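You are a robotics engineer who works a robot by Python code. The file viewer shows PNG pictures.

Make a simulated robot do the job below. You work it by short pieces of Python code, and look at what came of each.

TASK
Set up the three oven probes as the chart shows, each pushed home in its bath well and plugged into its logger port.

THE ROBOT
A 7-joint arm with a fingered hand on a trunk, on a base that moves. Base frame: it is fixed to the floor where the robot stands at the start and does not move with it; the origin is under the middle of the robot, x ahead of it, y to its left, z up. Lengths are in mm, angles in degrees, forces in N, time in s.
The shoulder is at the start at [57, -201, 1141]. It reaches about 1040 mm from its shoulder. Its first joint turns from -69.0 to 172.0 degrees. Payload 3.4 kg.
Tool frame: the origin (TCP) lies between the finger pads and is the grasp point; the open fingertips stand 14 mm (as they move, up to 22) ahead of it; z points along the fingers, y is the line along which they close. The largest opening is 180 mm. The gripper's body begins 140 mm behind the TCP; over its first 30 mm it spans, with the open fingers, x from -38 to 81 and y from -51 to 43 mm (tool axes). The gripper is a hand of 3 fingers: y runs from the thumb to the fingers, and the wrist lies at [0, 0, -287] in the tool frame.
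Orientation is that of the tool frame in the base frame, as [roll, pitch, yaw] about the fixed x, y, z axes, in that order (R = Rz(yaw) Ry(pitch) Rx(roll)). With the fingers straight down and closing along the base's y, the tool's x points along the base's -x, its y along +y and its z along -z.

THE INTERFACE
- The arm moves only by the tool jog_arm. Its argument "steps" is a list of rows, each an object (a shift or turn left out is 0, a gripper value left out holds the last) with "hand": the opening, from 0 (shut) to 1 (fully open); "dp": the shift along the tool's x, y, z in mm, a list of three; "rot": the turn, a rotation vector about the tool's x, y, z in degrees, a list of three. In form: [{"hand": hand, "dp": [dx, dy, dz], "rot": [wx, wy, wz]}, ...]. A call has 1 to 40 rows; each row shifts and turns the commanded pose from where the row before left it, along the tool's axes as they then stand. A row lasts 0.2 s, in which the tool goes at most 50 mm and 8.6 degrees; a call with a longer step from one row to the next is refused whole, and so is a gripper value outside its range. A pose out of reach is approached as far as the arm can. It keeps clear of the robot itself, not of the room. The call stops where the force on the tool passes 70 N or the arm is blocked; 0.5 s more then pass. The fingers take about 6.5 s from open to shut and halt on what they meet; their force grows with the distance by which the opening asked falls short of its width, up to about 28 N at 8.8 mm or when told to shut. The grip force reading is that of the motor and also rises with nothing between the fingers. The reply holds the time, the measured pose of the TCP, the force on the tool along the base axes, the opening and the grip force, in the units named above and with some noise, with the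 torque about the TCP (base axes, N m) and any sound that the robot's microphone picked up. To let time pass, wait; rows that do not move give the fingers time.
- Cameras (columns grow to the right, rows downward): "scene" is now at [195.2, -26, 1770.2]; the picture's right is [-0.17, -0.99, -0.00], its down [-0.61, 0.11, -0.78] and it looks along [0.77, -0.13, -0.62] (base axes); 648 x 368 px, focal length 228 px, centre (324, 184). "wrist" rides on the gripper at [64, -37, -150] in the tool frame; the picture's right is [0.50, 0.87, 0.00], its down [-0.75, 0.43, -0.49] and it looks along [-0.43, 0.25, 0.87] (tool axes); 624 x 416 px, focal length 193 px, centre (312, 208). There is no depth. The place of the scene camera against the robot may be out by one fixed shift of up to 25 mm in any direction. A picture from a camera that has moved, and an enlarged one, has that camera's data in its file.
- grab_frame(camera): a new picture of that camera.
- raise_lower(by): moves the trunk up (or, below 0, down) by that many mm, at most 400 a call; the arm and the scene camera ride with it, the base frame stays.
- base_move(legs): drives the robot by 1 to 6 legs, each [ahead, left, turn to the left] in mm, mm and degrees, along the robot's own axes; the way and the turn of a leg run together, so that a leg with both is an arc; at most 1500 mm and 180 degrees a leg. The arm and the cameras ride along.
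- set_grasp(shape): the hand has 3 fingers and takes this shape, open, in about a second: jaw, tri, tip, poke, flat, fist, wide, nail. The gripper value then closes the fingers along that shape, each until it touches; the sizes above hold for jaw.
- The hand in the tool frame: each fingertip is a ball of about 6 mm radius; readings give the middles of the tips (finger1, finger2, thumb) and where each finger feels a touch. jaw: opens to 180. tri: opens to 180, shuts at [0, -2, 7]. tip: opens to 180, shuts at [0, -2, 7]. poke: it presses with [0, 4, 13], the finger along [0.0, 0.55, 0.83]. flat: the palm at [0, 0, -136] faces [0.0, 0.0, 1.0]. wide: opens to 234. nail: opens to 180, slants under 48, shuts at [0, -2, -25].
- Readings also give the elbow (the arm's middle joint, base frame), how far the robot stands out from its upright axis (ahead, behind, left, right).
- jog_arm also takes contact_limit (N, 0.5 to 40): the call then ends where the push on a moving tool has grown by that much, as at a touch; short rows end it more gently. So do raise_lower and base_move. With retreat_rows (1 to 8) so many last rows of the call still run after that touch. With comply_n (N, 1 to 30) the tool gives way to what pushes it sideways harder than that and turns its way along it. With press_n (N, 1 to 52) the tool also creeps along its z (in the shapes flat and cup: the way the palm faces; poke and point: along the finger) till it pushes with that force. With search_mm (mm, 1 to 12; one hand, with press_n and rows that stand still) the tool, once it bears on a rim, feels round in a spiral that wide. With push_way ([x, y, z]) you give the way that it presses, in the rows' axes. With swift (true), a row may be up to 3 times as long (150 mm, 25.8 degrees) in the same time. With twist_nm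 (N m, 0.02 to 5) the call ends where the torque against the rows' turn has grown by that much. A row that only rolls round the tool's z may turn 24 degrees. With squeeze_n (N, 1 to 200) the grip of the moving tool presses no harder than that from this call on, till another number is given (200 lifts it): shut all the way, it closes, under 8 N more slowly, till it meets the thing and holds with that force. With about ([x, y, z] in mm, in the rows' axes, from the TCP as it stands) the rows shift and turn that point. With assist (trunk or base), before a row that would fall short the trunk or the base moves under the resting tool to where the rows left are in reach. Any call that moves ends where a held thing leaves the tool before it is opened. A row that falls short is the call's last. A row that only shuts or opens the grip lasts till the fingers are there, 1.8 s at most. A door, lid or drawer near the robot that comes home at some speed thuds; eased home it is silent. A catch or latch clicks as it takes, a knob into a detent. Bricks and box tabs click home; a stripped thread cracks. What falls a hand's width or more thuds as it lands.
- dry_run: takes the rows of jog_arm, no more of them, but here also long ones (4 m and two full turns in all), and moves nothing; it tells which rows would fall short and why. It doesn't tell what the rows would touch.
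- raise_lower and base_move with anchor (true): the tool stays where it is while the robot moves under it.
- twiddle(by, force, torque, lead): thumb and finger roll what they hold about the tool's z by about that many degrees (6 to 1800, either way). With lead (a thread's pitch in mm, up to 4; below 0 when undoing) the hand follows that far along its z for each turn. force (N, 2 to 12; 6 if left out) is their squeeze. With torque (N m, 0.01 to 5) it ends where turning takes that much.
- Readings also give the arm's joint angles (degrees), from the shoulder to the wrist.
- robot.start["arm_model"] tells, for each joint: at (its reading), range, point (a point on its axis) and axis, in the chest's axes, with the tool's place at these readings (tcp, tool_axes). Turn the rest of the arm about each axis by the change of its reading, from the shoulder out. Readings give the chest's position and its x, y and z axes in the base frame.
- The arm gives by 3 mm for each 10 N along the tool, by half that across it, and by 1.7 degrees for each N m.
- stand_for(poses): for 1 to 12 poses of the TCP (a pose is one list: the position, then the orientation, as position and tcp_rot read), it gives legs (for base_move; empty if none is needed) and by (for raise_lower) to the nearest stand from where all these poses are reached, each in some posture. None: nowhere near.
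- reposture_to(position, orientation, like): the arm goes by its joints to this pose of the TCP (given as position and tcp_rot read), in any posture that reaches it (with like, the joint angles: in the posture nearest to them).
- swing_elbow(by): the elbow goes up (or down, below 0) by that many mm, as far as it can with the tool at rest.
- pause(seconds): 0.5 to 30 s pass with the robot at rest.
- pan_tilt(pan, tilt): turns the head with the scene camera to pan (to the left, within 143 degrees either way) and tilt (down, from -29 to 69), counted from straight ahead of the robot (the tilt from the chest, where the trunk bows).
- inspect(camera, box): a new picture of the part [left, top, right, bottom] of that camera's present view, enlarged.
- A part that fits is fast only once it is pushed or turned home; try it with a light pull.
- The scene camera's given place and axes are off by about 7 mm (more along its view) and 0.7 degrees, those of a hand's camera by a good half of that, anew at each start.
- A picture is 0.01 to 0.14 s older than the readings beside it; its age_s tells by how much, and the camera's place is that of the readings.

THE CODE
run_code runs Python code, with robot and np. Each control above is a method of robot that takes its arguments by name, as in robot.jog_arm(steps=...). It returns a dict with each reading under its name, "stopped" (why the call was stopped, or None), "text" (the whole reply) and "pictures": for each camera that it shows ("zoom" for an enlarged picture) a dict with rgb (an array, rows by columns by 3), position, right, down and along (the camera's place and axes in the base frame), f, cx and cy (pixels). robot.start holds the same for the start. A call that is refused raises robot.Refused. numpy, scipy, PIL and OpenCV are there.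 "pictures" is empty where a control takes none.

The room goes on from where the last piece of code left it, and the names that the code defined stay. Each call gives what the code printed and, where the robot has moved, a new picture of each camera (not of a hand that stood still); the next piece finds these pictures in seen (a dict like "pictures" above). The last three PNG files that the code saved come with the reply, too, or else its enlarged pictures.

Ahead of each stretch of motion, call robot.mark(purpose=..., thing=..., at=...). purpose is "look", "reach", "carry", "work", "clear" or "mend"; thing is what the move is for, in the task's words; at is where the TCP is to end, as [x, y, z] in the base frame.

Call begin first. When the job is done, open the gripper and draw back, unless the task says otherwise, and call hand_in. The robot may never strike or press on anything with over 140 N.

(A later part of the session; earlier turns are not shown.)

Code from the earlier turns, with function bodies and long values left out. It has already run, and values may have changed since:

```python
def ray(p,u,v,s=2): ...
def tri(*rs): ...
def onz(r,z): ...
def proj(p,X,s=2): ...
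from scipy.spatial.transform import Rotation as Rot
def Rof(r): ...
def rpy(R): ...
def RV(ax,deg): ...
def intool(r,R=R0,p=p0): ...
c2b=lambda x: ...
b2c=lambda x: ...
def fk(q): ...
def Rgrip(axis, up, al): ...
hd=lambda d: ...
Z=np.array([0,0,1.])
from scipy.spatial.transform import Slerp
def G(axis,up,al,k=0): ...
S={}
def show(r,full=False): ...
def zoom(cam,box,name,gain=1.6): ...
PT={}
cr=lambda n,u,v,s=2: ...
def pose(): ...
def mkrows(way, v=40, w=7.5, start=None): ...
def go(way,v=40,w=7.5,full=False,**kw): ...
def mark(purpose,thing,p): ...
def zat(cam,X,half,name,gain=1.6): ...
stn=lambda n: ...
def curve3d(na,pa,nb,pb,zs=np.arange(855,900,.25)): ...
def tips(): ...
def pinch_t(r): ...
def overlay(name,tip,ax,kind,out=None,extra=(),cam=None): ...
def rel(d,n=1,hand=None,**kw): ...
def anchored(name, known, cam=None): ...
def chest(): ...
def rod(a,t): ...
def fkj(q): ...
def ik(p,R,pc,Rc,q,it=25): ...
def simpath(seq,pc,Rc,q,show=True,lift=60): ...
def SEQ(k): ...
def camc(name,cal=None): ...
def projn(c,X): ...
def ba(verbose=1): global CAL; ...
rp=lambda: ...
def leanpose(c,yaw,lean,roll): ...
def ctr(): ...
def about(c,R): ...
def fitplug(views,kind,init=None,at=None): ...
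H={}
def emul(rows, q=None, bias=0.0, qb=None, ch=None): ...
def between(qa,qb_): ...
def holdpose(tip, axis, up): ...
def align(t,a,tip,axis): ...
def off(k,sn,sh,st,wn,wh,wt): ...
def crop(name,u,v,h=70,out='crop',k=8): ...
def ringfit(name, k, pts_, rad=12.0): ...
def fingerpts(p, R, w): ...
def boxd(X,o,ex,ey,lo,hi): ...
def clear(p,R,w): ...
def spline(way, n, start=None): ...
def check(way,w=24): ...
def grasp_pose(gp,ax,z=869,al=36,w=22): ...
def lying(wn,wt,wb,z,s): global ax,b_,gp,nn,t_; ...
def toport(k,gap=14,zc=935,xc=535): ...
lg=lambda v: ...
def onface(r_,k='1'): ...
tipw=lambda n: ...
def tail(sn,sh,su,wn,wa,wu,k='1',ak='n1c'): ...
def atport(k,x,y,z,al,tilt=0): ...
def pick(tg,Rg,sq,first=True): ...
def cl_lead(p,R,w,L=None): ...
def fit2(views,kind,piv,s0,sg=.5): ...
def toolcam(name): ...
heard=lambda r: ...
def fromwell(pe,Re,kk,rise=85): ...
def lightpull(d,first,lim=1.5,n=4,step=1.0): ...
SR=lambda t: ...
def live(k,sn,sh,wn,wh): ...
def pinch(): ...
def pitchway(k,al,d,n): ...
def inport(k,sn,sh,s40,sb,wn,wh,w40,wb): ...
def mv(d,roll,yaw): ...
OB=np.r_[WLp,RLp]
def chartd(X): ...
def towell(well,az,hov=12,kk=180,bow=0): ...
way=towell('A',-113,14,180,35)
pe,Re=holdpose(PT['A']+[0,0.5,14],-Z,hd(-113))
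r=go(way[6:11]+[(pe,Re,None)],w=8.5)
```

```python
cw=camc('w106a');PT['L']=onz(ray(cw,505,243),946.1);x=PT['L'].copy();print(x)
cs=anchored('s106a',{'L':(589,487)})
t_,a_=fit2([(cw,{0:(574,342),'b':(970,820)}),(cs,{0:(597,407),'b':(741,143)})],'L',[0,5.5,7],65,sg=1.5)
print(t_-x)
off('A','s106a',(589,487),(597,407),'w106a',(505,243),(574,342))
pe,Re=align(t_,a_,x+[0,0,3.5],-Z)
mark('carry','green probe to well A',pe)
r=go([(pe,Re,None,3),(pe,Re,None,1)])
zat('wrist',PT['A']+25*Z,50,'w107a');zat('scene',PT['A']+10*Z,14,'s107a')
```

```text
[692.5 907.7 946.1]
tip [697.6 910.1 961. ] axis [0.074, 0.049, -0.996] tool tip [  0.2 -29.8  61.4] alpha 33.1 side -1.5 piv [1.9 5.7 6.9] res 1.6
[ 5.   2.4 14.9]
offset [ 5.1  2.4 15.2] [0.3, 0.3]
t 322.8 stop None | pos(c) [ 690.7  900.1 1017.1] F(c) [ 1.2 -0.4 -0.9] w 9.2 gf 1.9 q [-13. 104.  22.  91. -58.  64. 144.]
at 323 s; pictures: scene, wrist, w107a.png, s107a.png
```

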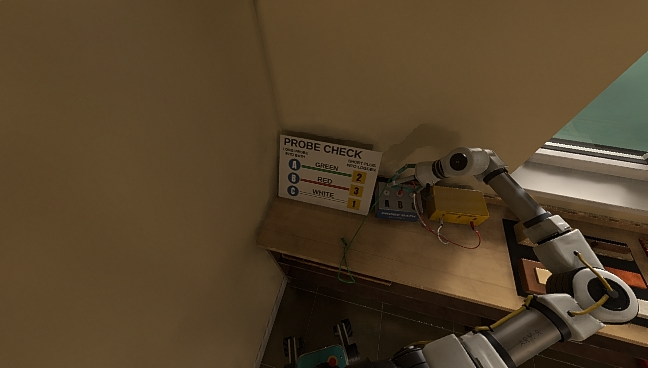

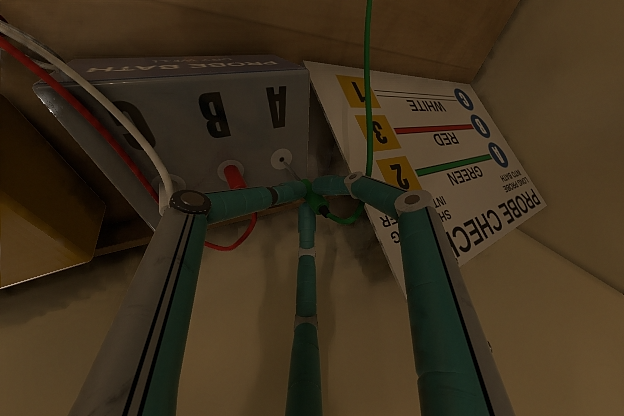

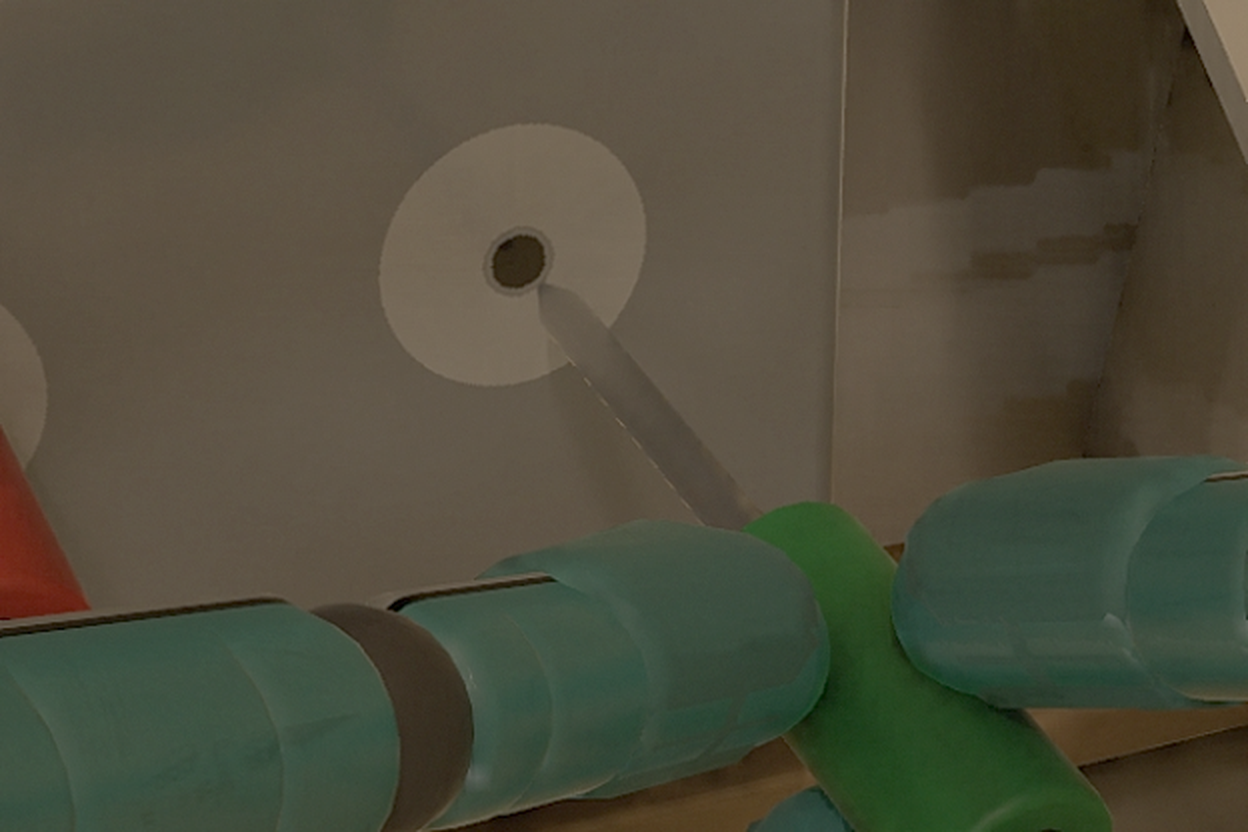

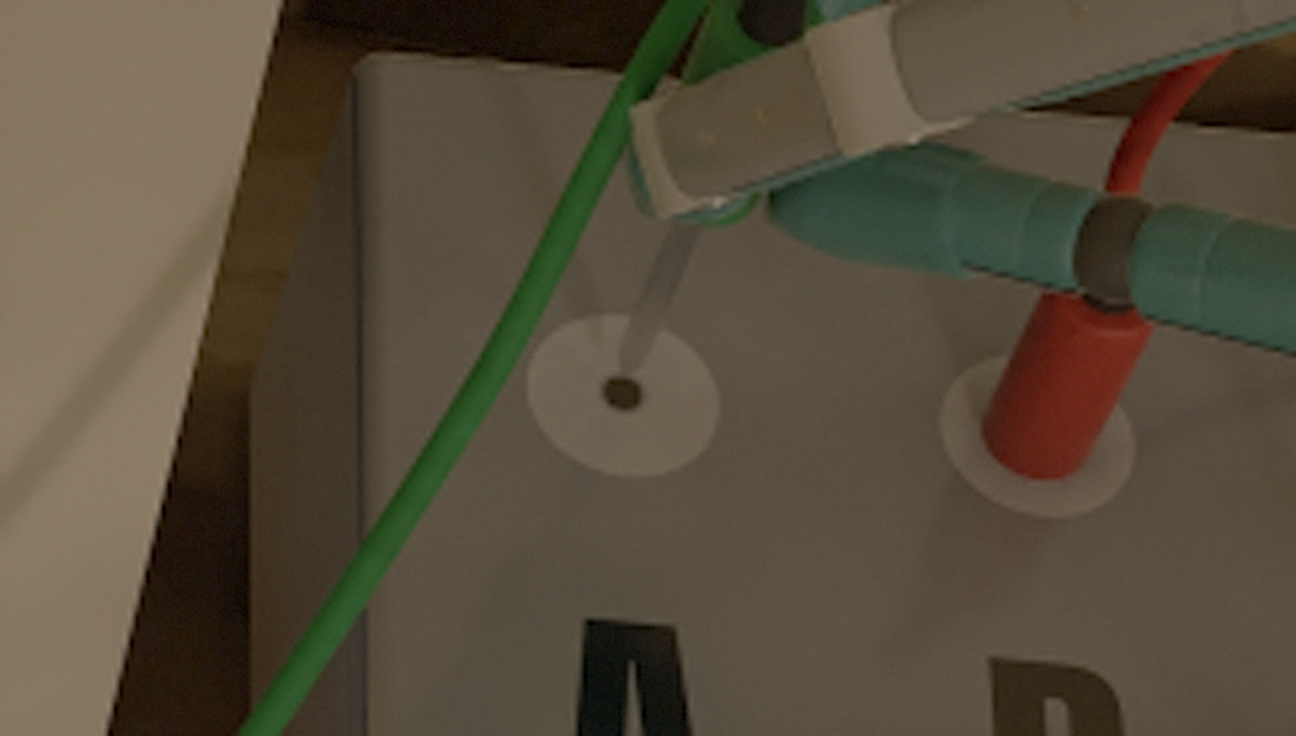

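```python
d=off('A','s107a',(622,393),(625,376),'w107a',(518,261),(542,287))
p,R=pose();tr=np.r_[-d[:2],0]
mark('work','green probe into well A',p+tr-25*Z)
r=go([(p+tr-3*Z,R,None,1),(p+tr-(d[2]+21.5)*Z,R,None,6)],contact_limit=3)
print(S['fingertips'],S['touch'],heard(r),pose()[0]-p)
zat('wrist',PT['A']+25*Z,50,'w108a');zat('scene',PT['A']+20*Z,14,'s108a')
```

```text
offset [0.2 0.5 4. ] [0.2, 0.2]
t 324.7 stop None | pos(c) [690.  900.9 995.2] F(c) [0.4 0.  2.5] w 9.6 gf 2.1 q [-14. 102.  21.  92. -59.  62. 144.]
[[11.4, 4.2, 6.9], [-12.4, 6.6, 8.2], [-0.7, -9.5, 7.2]] [[7.4, 5.3, 7.2], [-7.1, 4.7, 8.5], [0.0, -4.4, 9.3]] [] [ -0.7   0.8 -21.9]
at 325 s; pictures: scene, wrist, w108a.png, s108a.png
```

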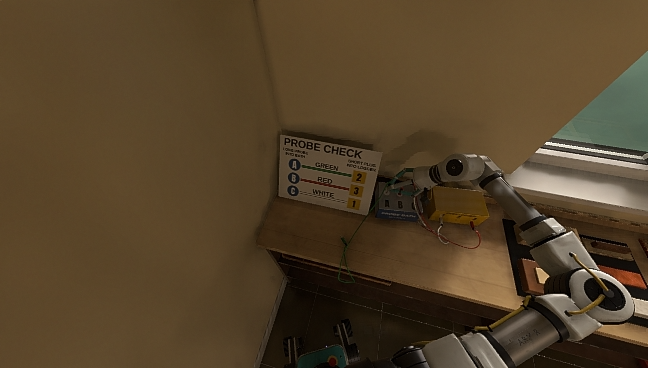

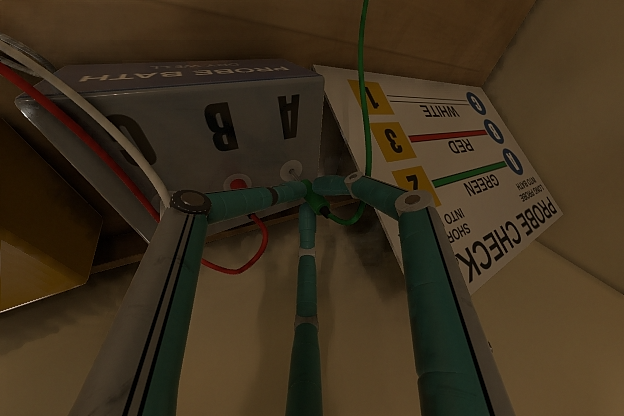

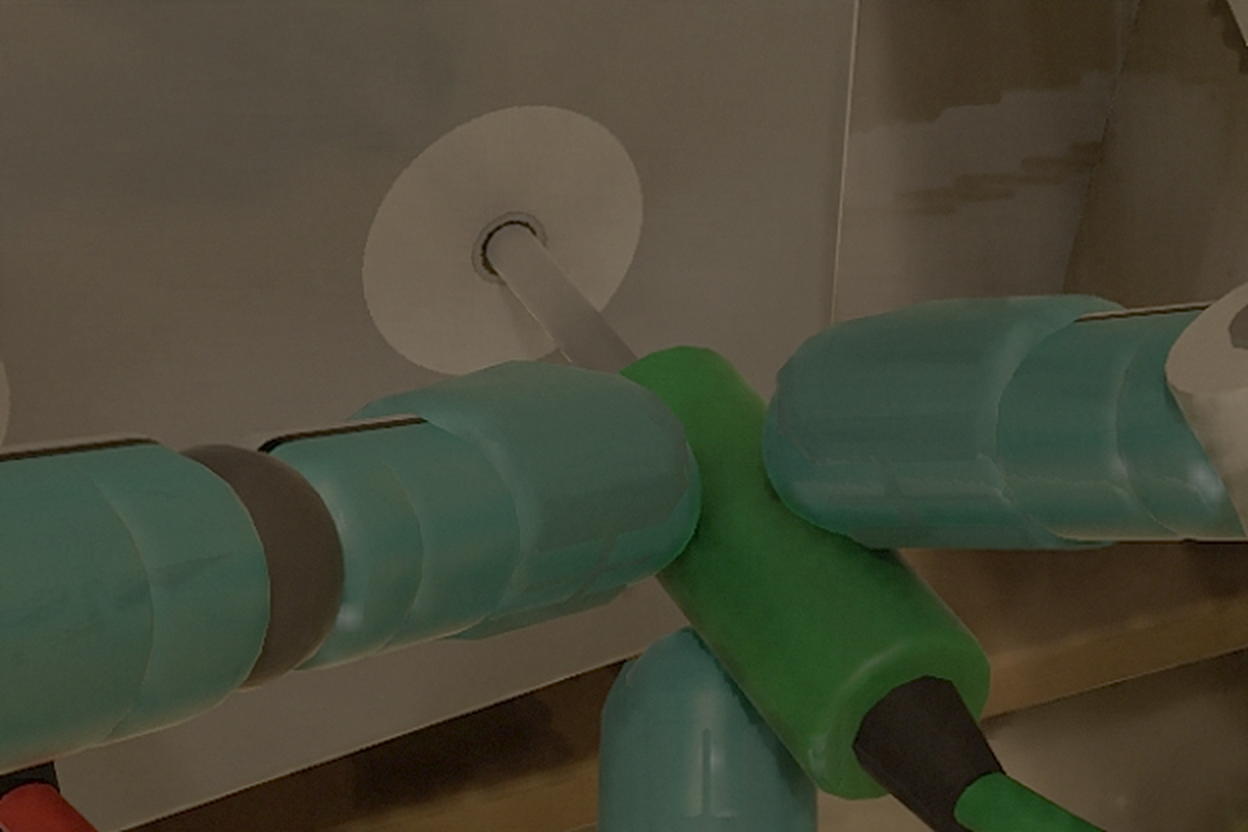

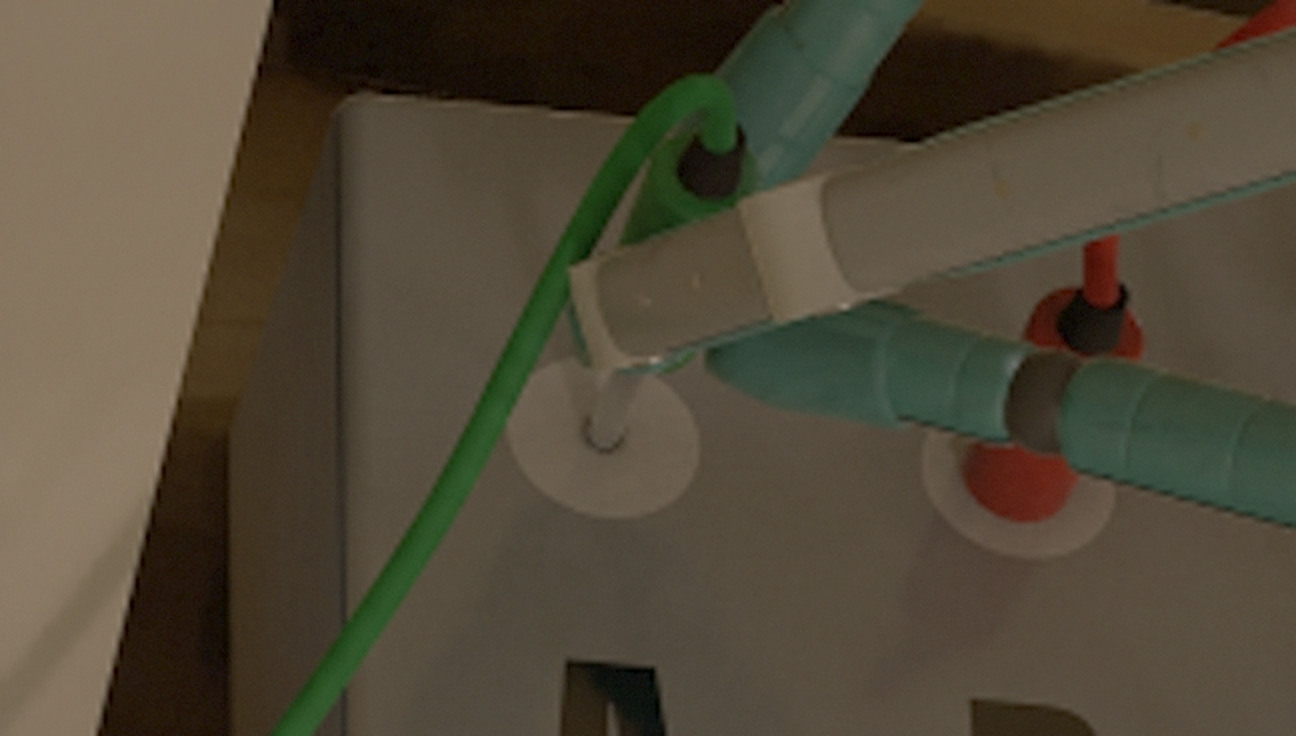

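```python
p,R=pose();A0=p+R@[0,5.3,7];print(A0,tips())
cs=anchored('s108a',{'A':(603,435)});cw=anchored('w108a',{'A':(509,248)});print('rear face',tri(ray(cs,700,181),ray(cw,900,730)))
Ru=G(-Z,hd(-108),9,0);cu=np.r_[(A0[:2]+PT['A'][:2]+[0,1.3])/2,1000];pu=about(cu,Ru)+2*Z
sl=Slerp([0,1],Rot.from_matrix([R,Ru]));Rm=sl(.5).as_matrix()
way=[(p+2*Z,R,23,1),(about((ctr()+cu)/2,Rm)+2*Z,Rm,23,2),(pu,Ru,23,2)]
print(cl_lead(pu-26*Z,Ru,22,OB))
if check(way+[(pu-28*Z,Ru,None)]) and clear(pu-26*Z,Ru,24)['chart']>8:
    mark('reach','green probe (firm hold to push it home)',pu)
    r=go(way);print(ctr())
    zat('wrist',PT['A']+40*Z,55,'w109a');zat('scene',PT['A']+30*Z,18,'s109a')
```

```text
[693.3 908.4 992.2] [[682.5 912.2 992. ]
 [705.3 905.  991.6]
 [688.8 897.  984. ]]
rear face (array([ 693.2,  906.6, 1006.1]), [0.9, 0.9])
15.7
6 rows {'chart': 33.9, 'bath': 17.2, 'logger': 126.2, 'top': 103.2} (array([-28., 126.,  22.,  81., -53.,  71., 141.]), 357, array([ 404.,  637., 1314.]), np.float64(0.0)) every row is in reach
t 326.2 stop None | pos(c) [ 692.5  905.7 1006.4] F(c) [-1.  -0.2  0.1] w 22.1 gf 0.1 q [-25. 127.  22.  80. -51.  74. 140.]
[692.8 906.7 999.5]
at 326 s; pictures: scene, wrist, w109a.png, s109a.png
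```

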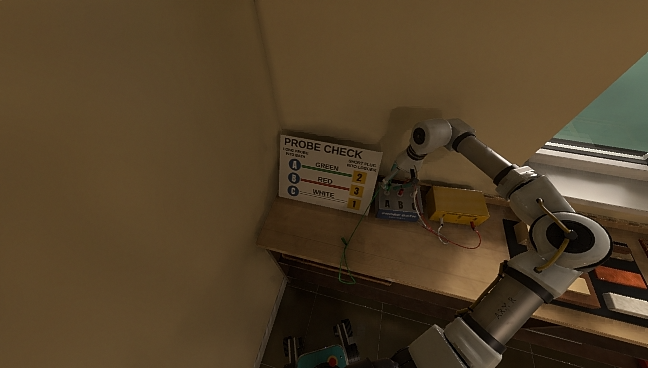

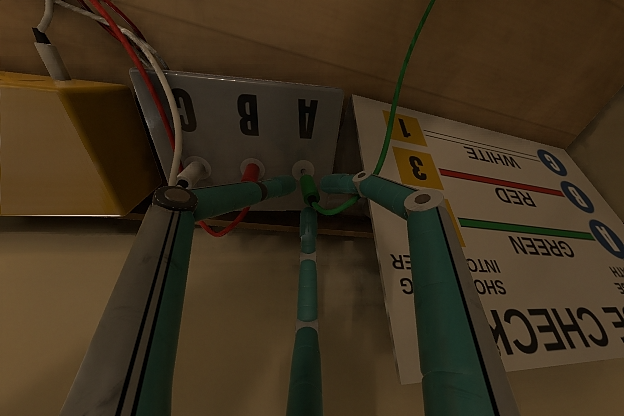

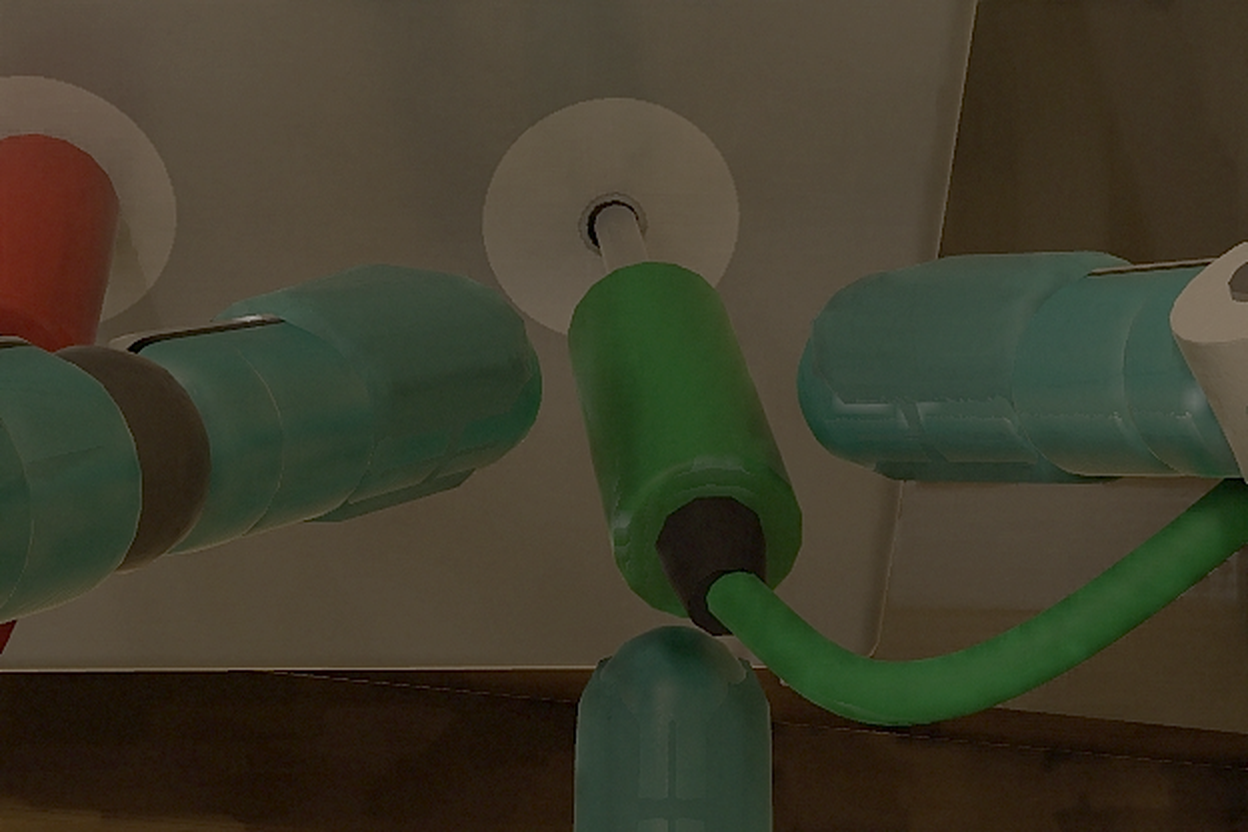

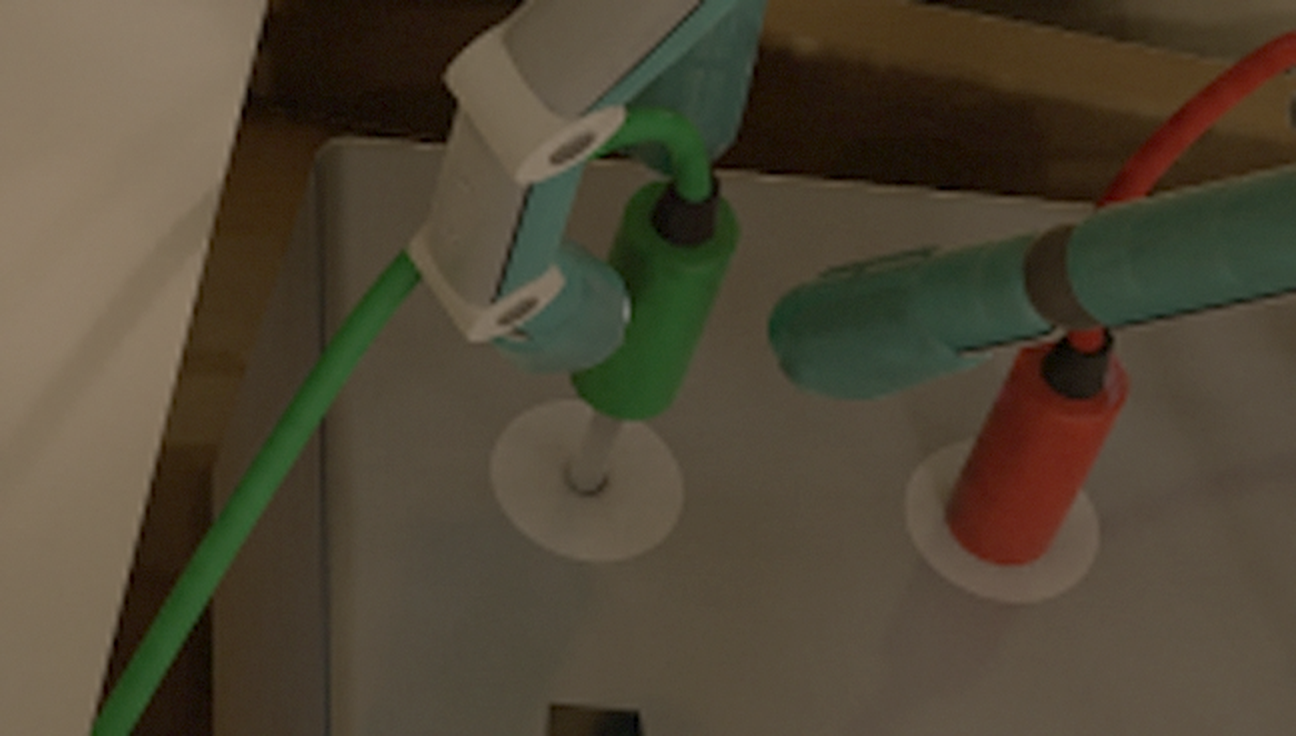

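```python
p,R=pose();p1=p+1.0*hd(102)-0.5*Z
r=go([(p1,R,20,1),(p1,R,0,1)],squeeze_n=12);print(S['fingertips'],ctr())
p,R=pose()
mark('work','green probe into well A',p-27*Z)
r=rel([0,0,-18],4,contact_limit=16);f=b2c(r['contact_force']);print(ctr(),heard(r))
r=rel(np.r_[np.clip(f[:2]*0.5,-1.5,1.5),-20],6,still=2,contact_limit=float(np.clip(17-f[2],6,14)))
print(S['fingertips'],heard(r),pose()[0]-p,ctr(),r.get('mean force'))
zat('wrist',PT['A']+25*Z,55,'w110a');zat('scene',PT['A']+30*Z,18,'s110a')
```

```text
t 327.5 stop None | pos(c) [ 693.9  905.3 1004.9] F(c) [ 0.4  0.1 -0.1] w 7.8 gf 12.1 q [-26. 127.  22.  80. -51.  74. 140.]
[[9.0, 5.1, 7.9], [-10.3, 5.5, 7.5], [-0.5, -9.4, 6.8]] [694.2 906.3 998. ]
t 328.9 stop None | pos(c) [692.3 907.2 992. ] F(c) [-0.3 -0.3  5.1] w 7.9 gf 12.3 q [-27. 126.  23.  81. -53.  73. 141.]
[692.7 908.3 985.1] []
t 331.0 stop stopped in row 8: the force on the tool changed by as much as was asked; the commanded pose now lies on the row's line, as far along as the tool got | pos(c) [692.5 906.2 979.6] F(c) [-2.1 -2.   5.1] w 8.0 gf 12.6 q [-28. 126.  22.  81. -53.  71. 141.]
[[9.0, 5.1, 7.9], [-9.3, 6.1, 7.0], [-0.5, -9.4, 6.8]] ['heard: snap'] [ -1.4   1.  -25.3] [692.8 907.3 972.7] [-3.86, -1.03, 16.88]
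at 331 s; pictures: scene, wrist, w110a.png, s110a.png
```

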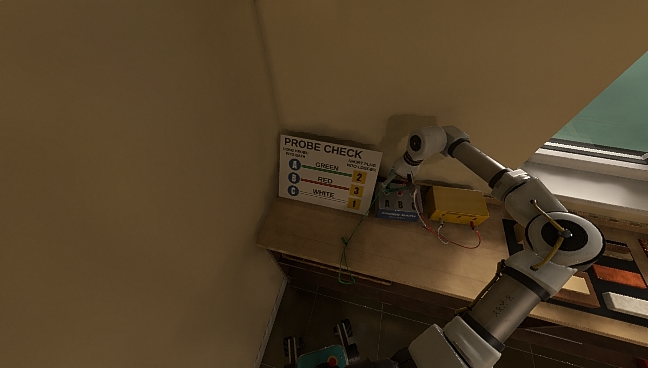

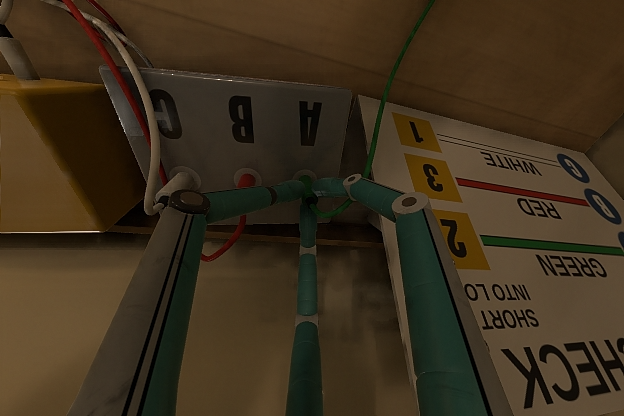

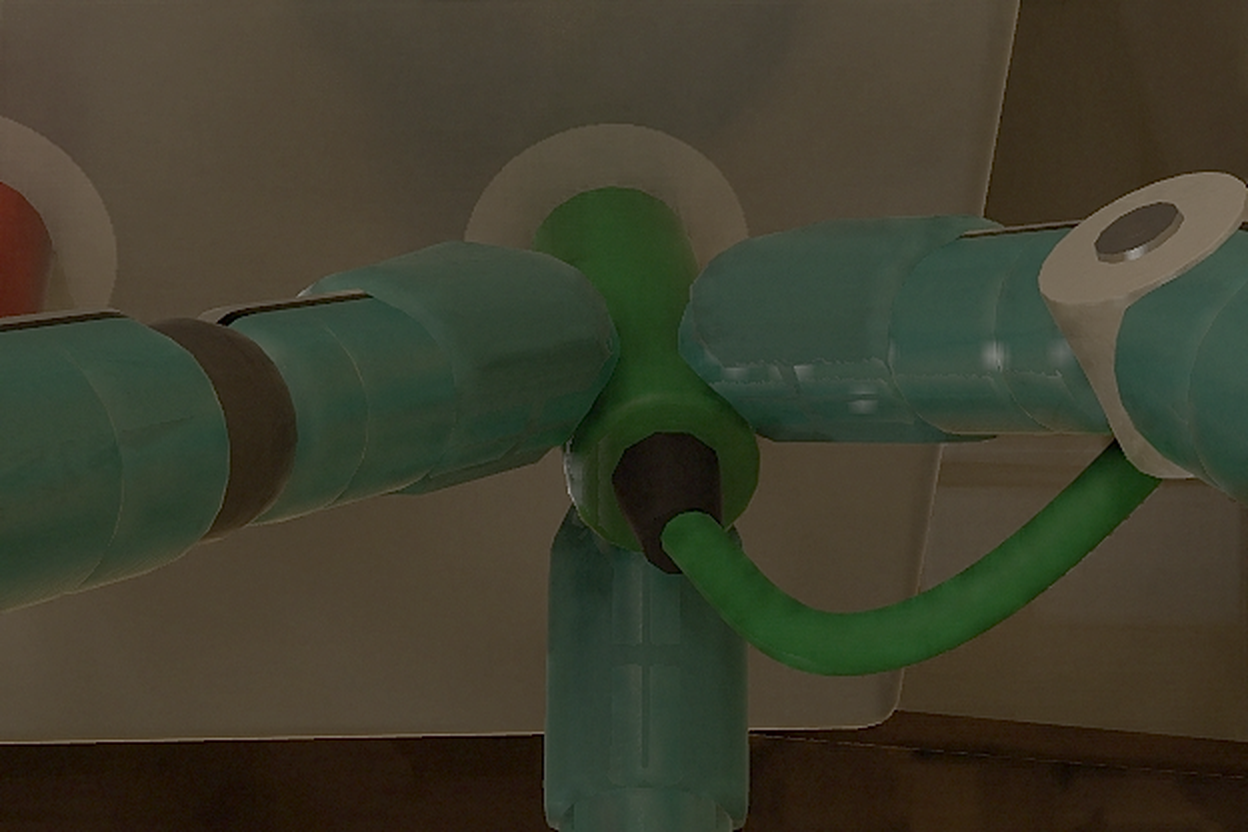

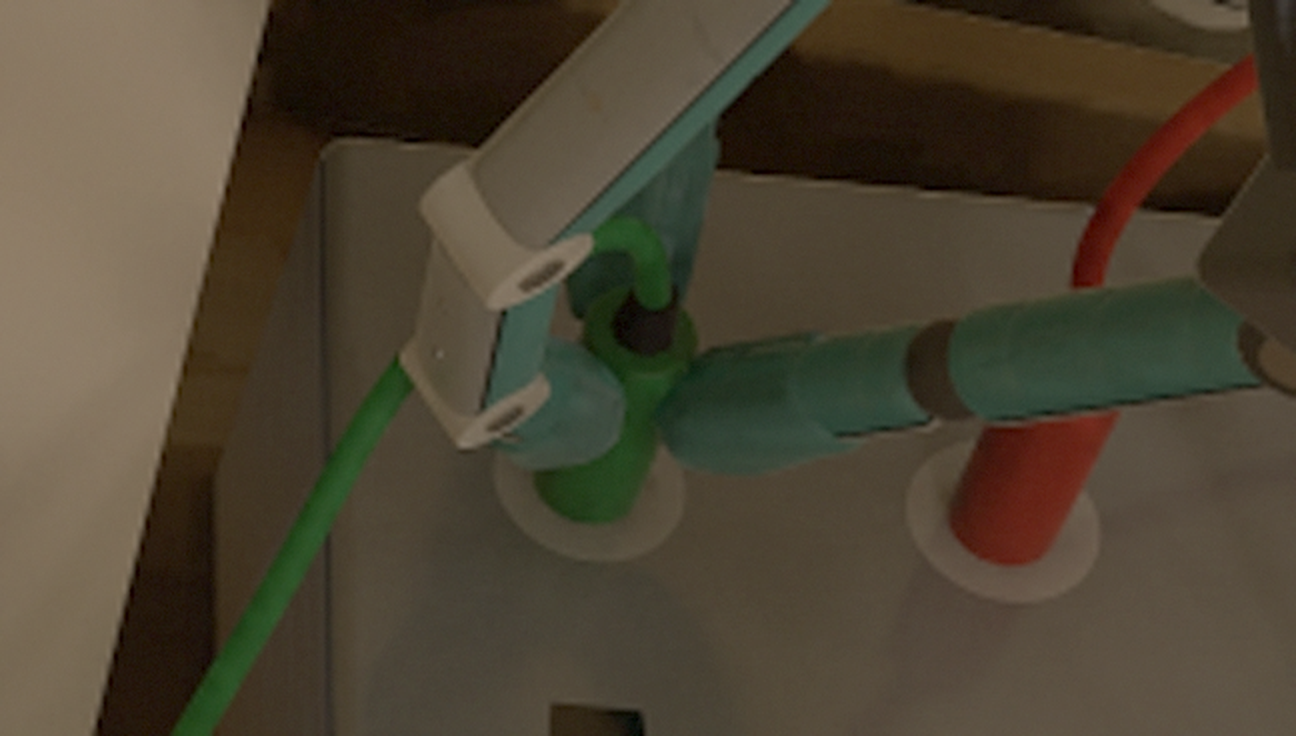

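```python
mark('work','green probe (light pull)',pose()[0]+2*Z)
r=rel([-1.2,-1,4.5],2,still=3);f=b2c(r['mean force']);print(ctr(),f)
if f[2]>-1.5: print(lightpull(Z,1,lim=1.5,n=2,step=0.9))
zat('wrist',PT['A']+25*Z,55,'w111a');zat('scene',PT['A']+30*Z,18,'s111a');zat('scene',[470,1030,867],40,'s111b')
```

```text
t 332.4 stop None | pos(c) [693.1 906.5 978.7] F(c) [-1.4  1.3 -0.5] w 7.6 gf 11.6 q [-27. 125.  22.  82. -53.  71. 141.]
[693.4 907.5 971.8] [-0.7  0.1 -0. ]
t 333.3 stop None | pos(c) [693.5 906.7 979.1] F(c) [-2.1 -0.4 -0.3] w 7.6 gf 12.3 q [-27. 126.  22.  82. -53.  71. 141.]
    [] [693.9 907.8 972.2] [-1.6  0.3  0.5] 0.5
t 334.2 stop None | pos(c) [693.4 905.8 982.4] F(c) [-1.4  0.2  0.2] w 7.5 gf 11.7 q [-27. 126.  22.  82. -53.  71. 141.]
    [] [693.7 906.8 975.5] [-2.1 -0.1 -0.6] -0.6
t 335.2 stop None | pos(c) [693.4 905.9 982.7] F(c) [-1.9 -1.2 -0.8] w 7.5 gf 11.8 q [-27. 126.  22.  82. -53.  71. 141.]
    [] [693.8 906.9 975.8] [-1.9 -0.8 -0.4] -0.4
False
at 335 s; pictures: scene, wrist, w111a.png, s111a.png, s111b.png
```

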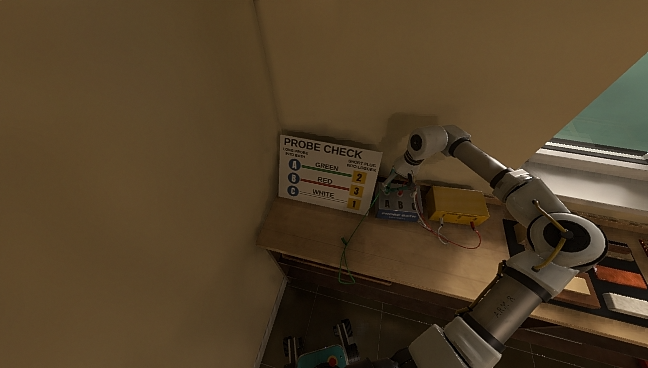

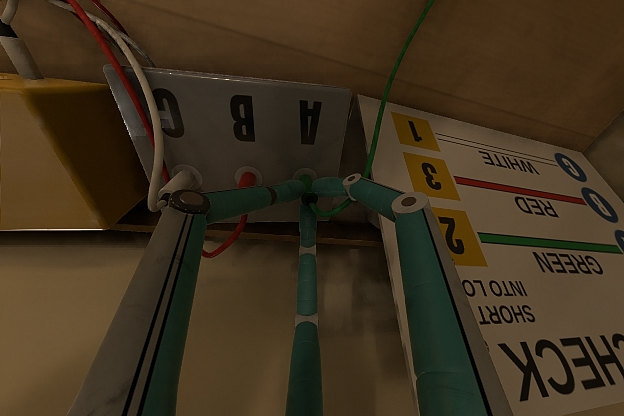

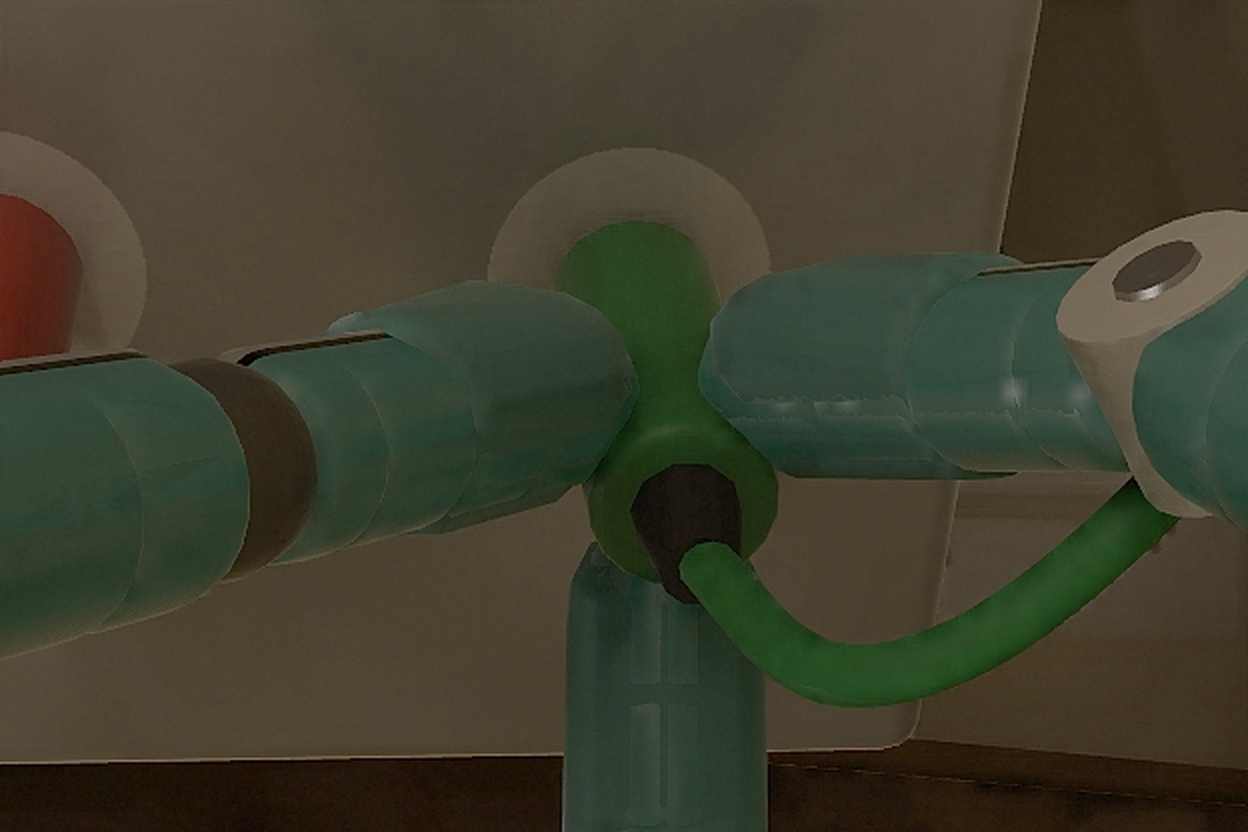

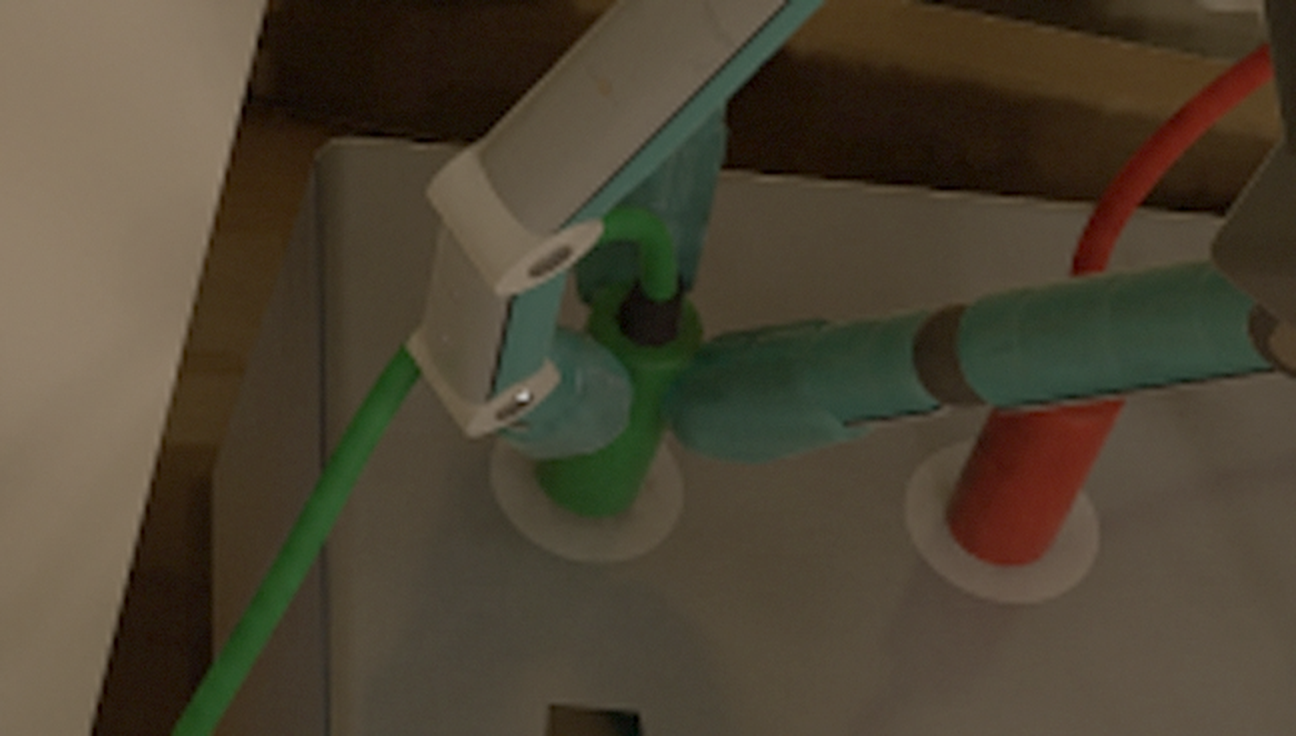

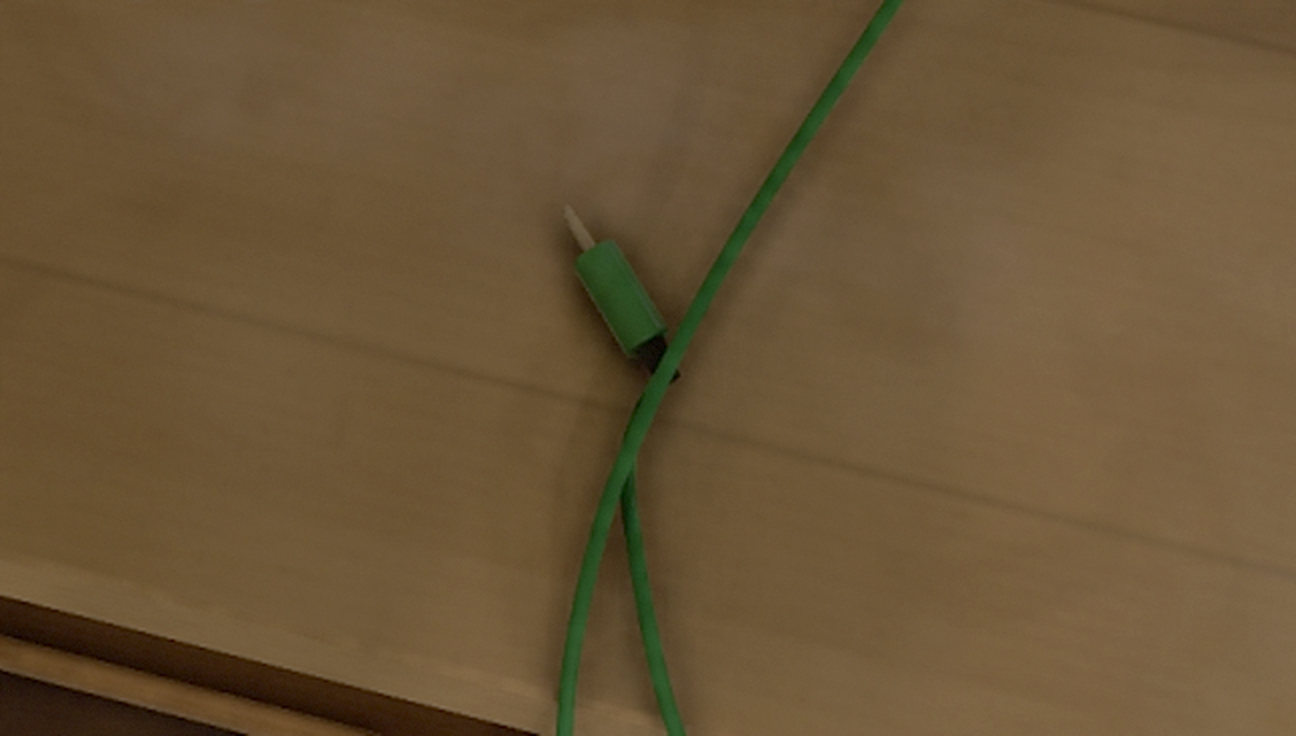

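```python
mark('mend','green probe (lift and press home again)',pose()[0]+31*Z)
r=rel([-0.8,0,2],1,still=3);f=b2c(r['mean force']);print(ctr(),f,heard(r))
zat('scene',PT['A']+30*Z,18,'s112a')
if f[2]>-1.5:
    r=rel([0,0,6],2,still=2,contact_limit=3);print(ctr(),r.get('mean force'),heard(r))
```

```text
t 336.5 stop None | pos(c) [693.  905.4 984.8] F(c) [-0.1  0.2  0.4] w 7.5 gf 11.7 q [-27. 126.  22.  82. -53.  72. 141.]
[693.4 906.4 977.9] [-0.8 -0.2 -0.1] []
t 337.5 stop None | pos(c) [693.2 906.4 993.1] F(c) [-0.2  0.8 -0.1] w 7.5 gf 11.6 q [-26. 126.  22.  81. -52.  72. 141.]
[693.6 907.5 986.2] [0.49, 0.51, -0.13] []
at 338 s; pictures: scene, wrist, s112a.png
```

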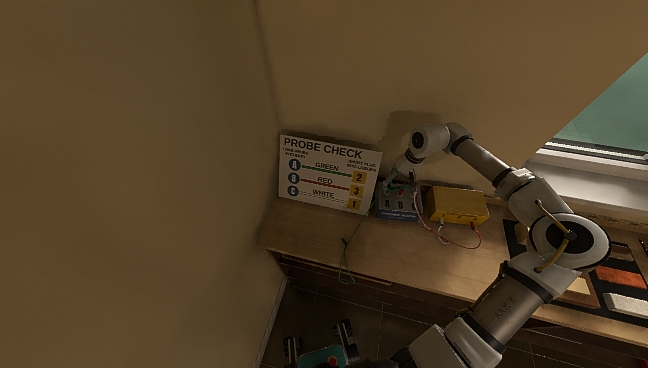

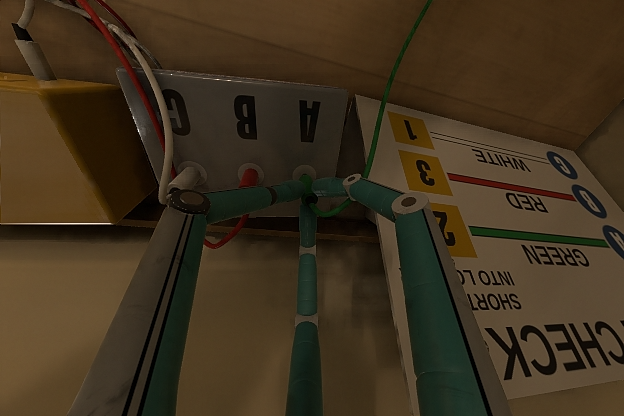

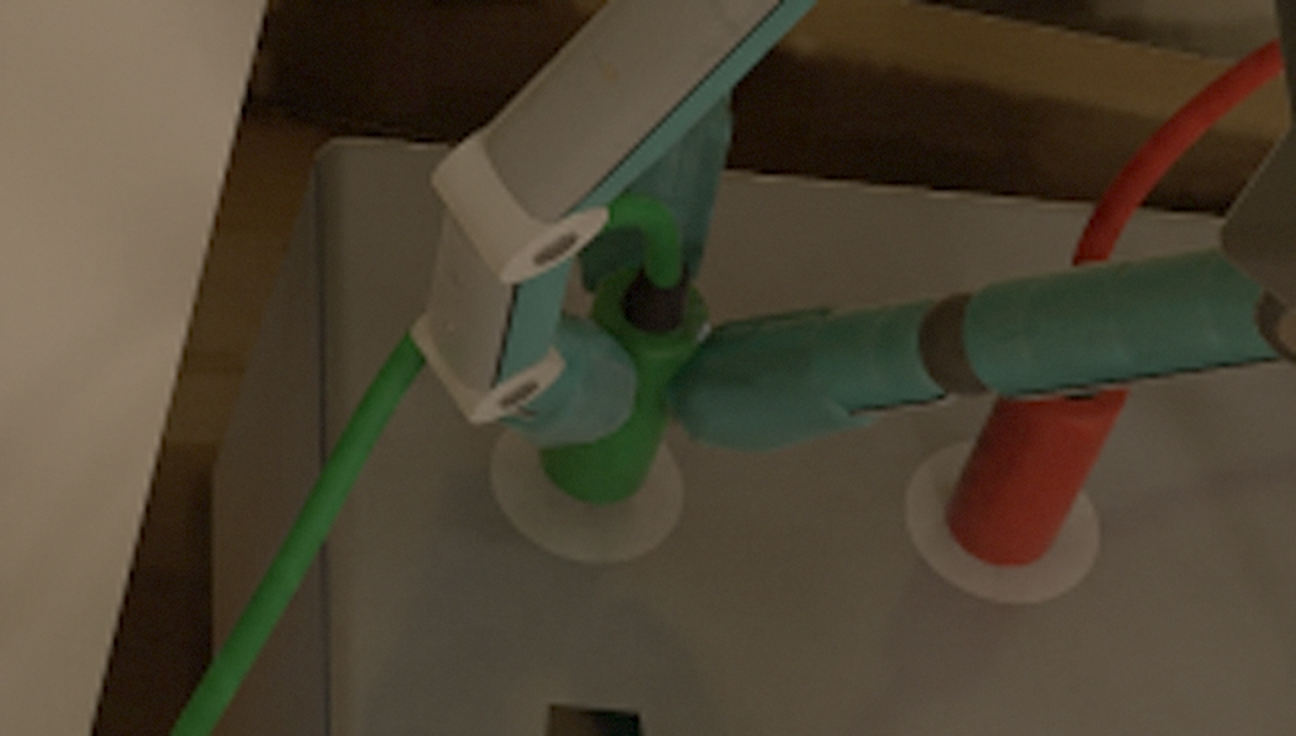

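```python
r=rel([-0.3,0,20],2,still=1);print(heard(r),ctr())
if heard(r):
    mark('work','green probe into well A',pose()[0]-35*Z)
    r=rel([0,0,-22],5,contact_limit=16);f=b2c(r['contact_force']);print(ctr(),heard(r))
    r=rel(np.r_[np.clip(f[:2]*0.5,-1.5,1.5)+[-.8,-.8],-26],7,still=2,contact_limit=float(np.clip(18-f[2],6,14)))
    print(S['fingertips'],heard(r),ctr(),r.get('mean force'))
zat('scene',PT['A']+30*Z,18,'s113a');zat('wrist',PT['A']+25*Z,55,'w113a')
```

```text
t 339.2 stop None | pos(c) [ 692.9  906.1 1012.7] F(c) [-0.7 -0.4  0.5] w 7.5 gf 12.1 q [-25. 127.  22.  80. -51.  74. 140.]
['heard: pop'] [ 693.2  907.2 1005.8]
t 340.8 stop None | pos(c) [693.2 905.6 991.4] F(c) [-1.2  0.2  5. ] w 7.7 gf 12.1 q [-26. 126.  22.  81. -52.  72. 140.]
[693.6 906.7 984.5] []
t 342.9 stop stopped in row 8: the force on the tool changed by as much as was asked; the commanded pose now lies on the row's line, as far along as the tool got | pos(c) [692.5 905.  978.5] F(c) [-2.2 -0.2  5. ] w 8.3 gf 11.6 q [-27. 125.  22.  82. -53.  70. 141.]
[[9.1, 4.9, 8.4], [-10.5, 6.1, 6.8], [0.5, -9.2, 6.7]] ['heard: snap'] [692.9 906.1 971.6] None
at 343 s; pictures: scene, wrist, s113a.png, w113a.png
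```

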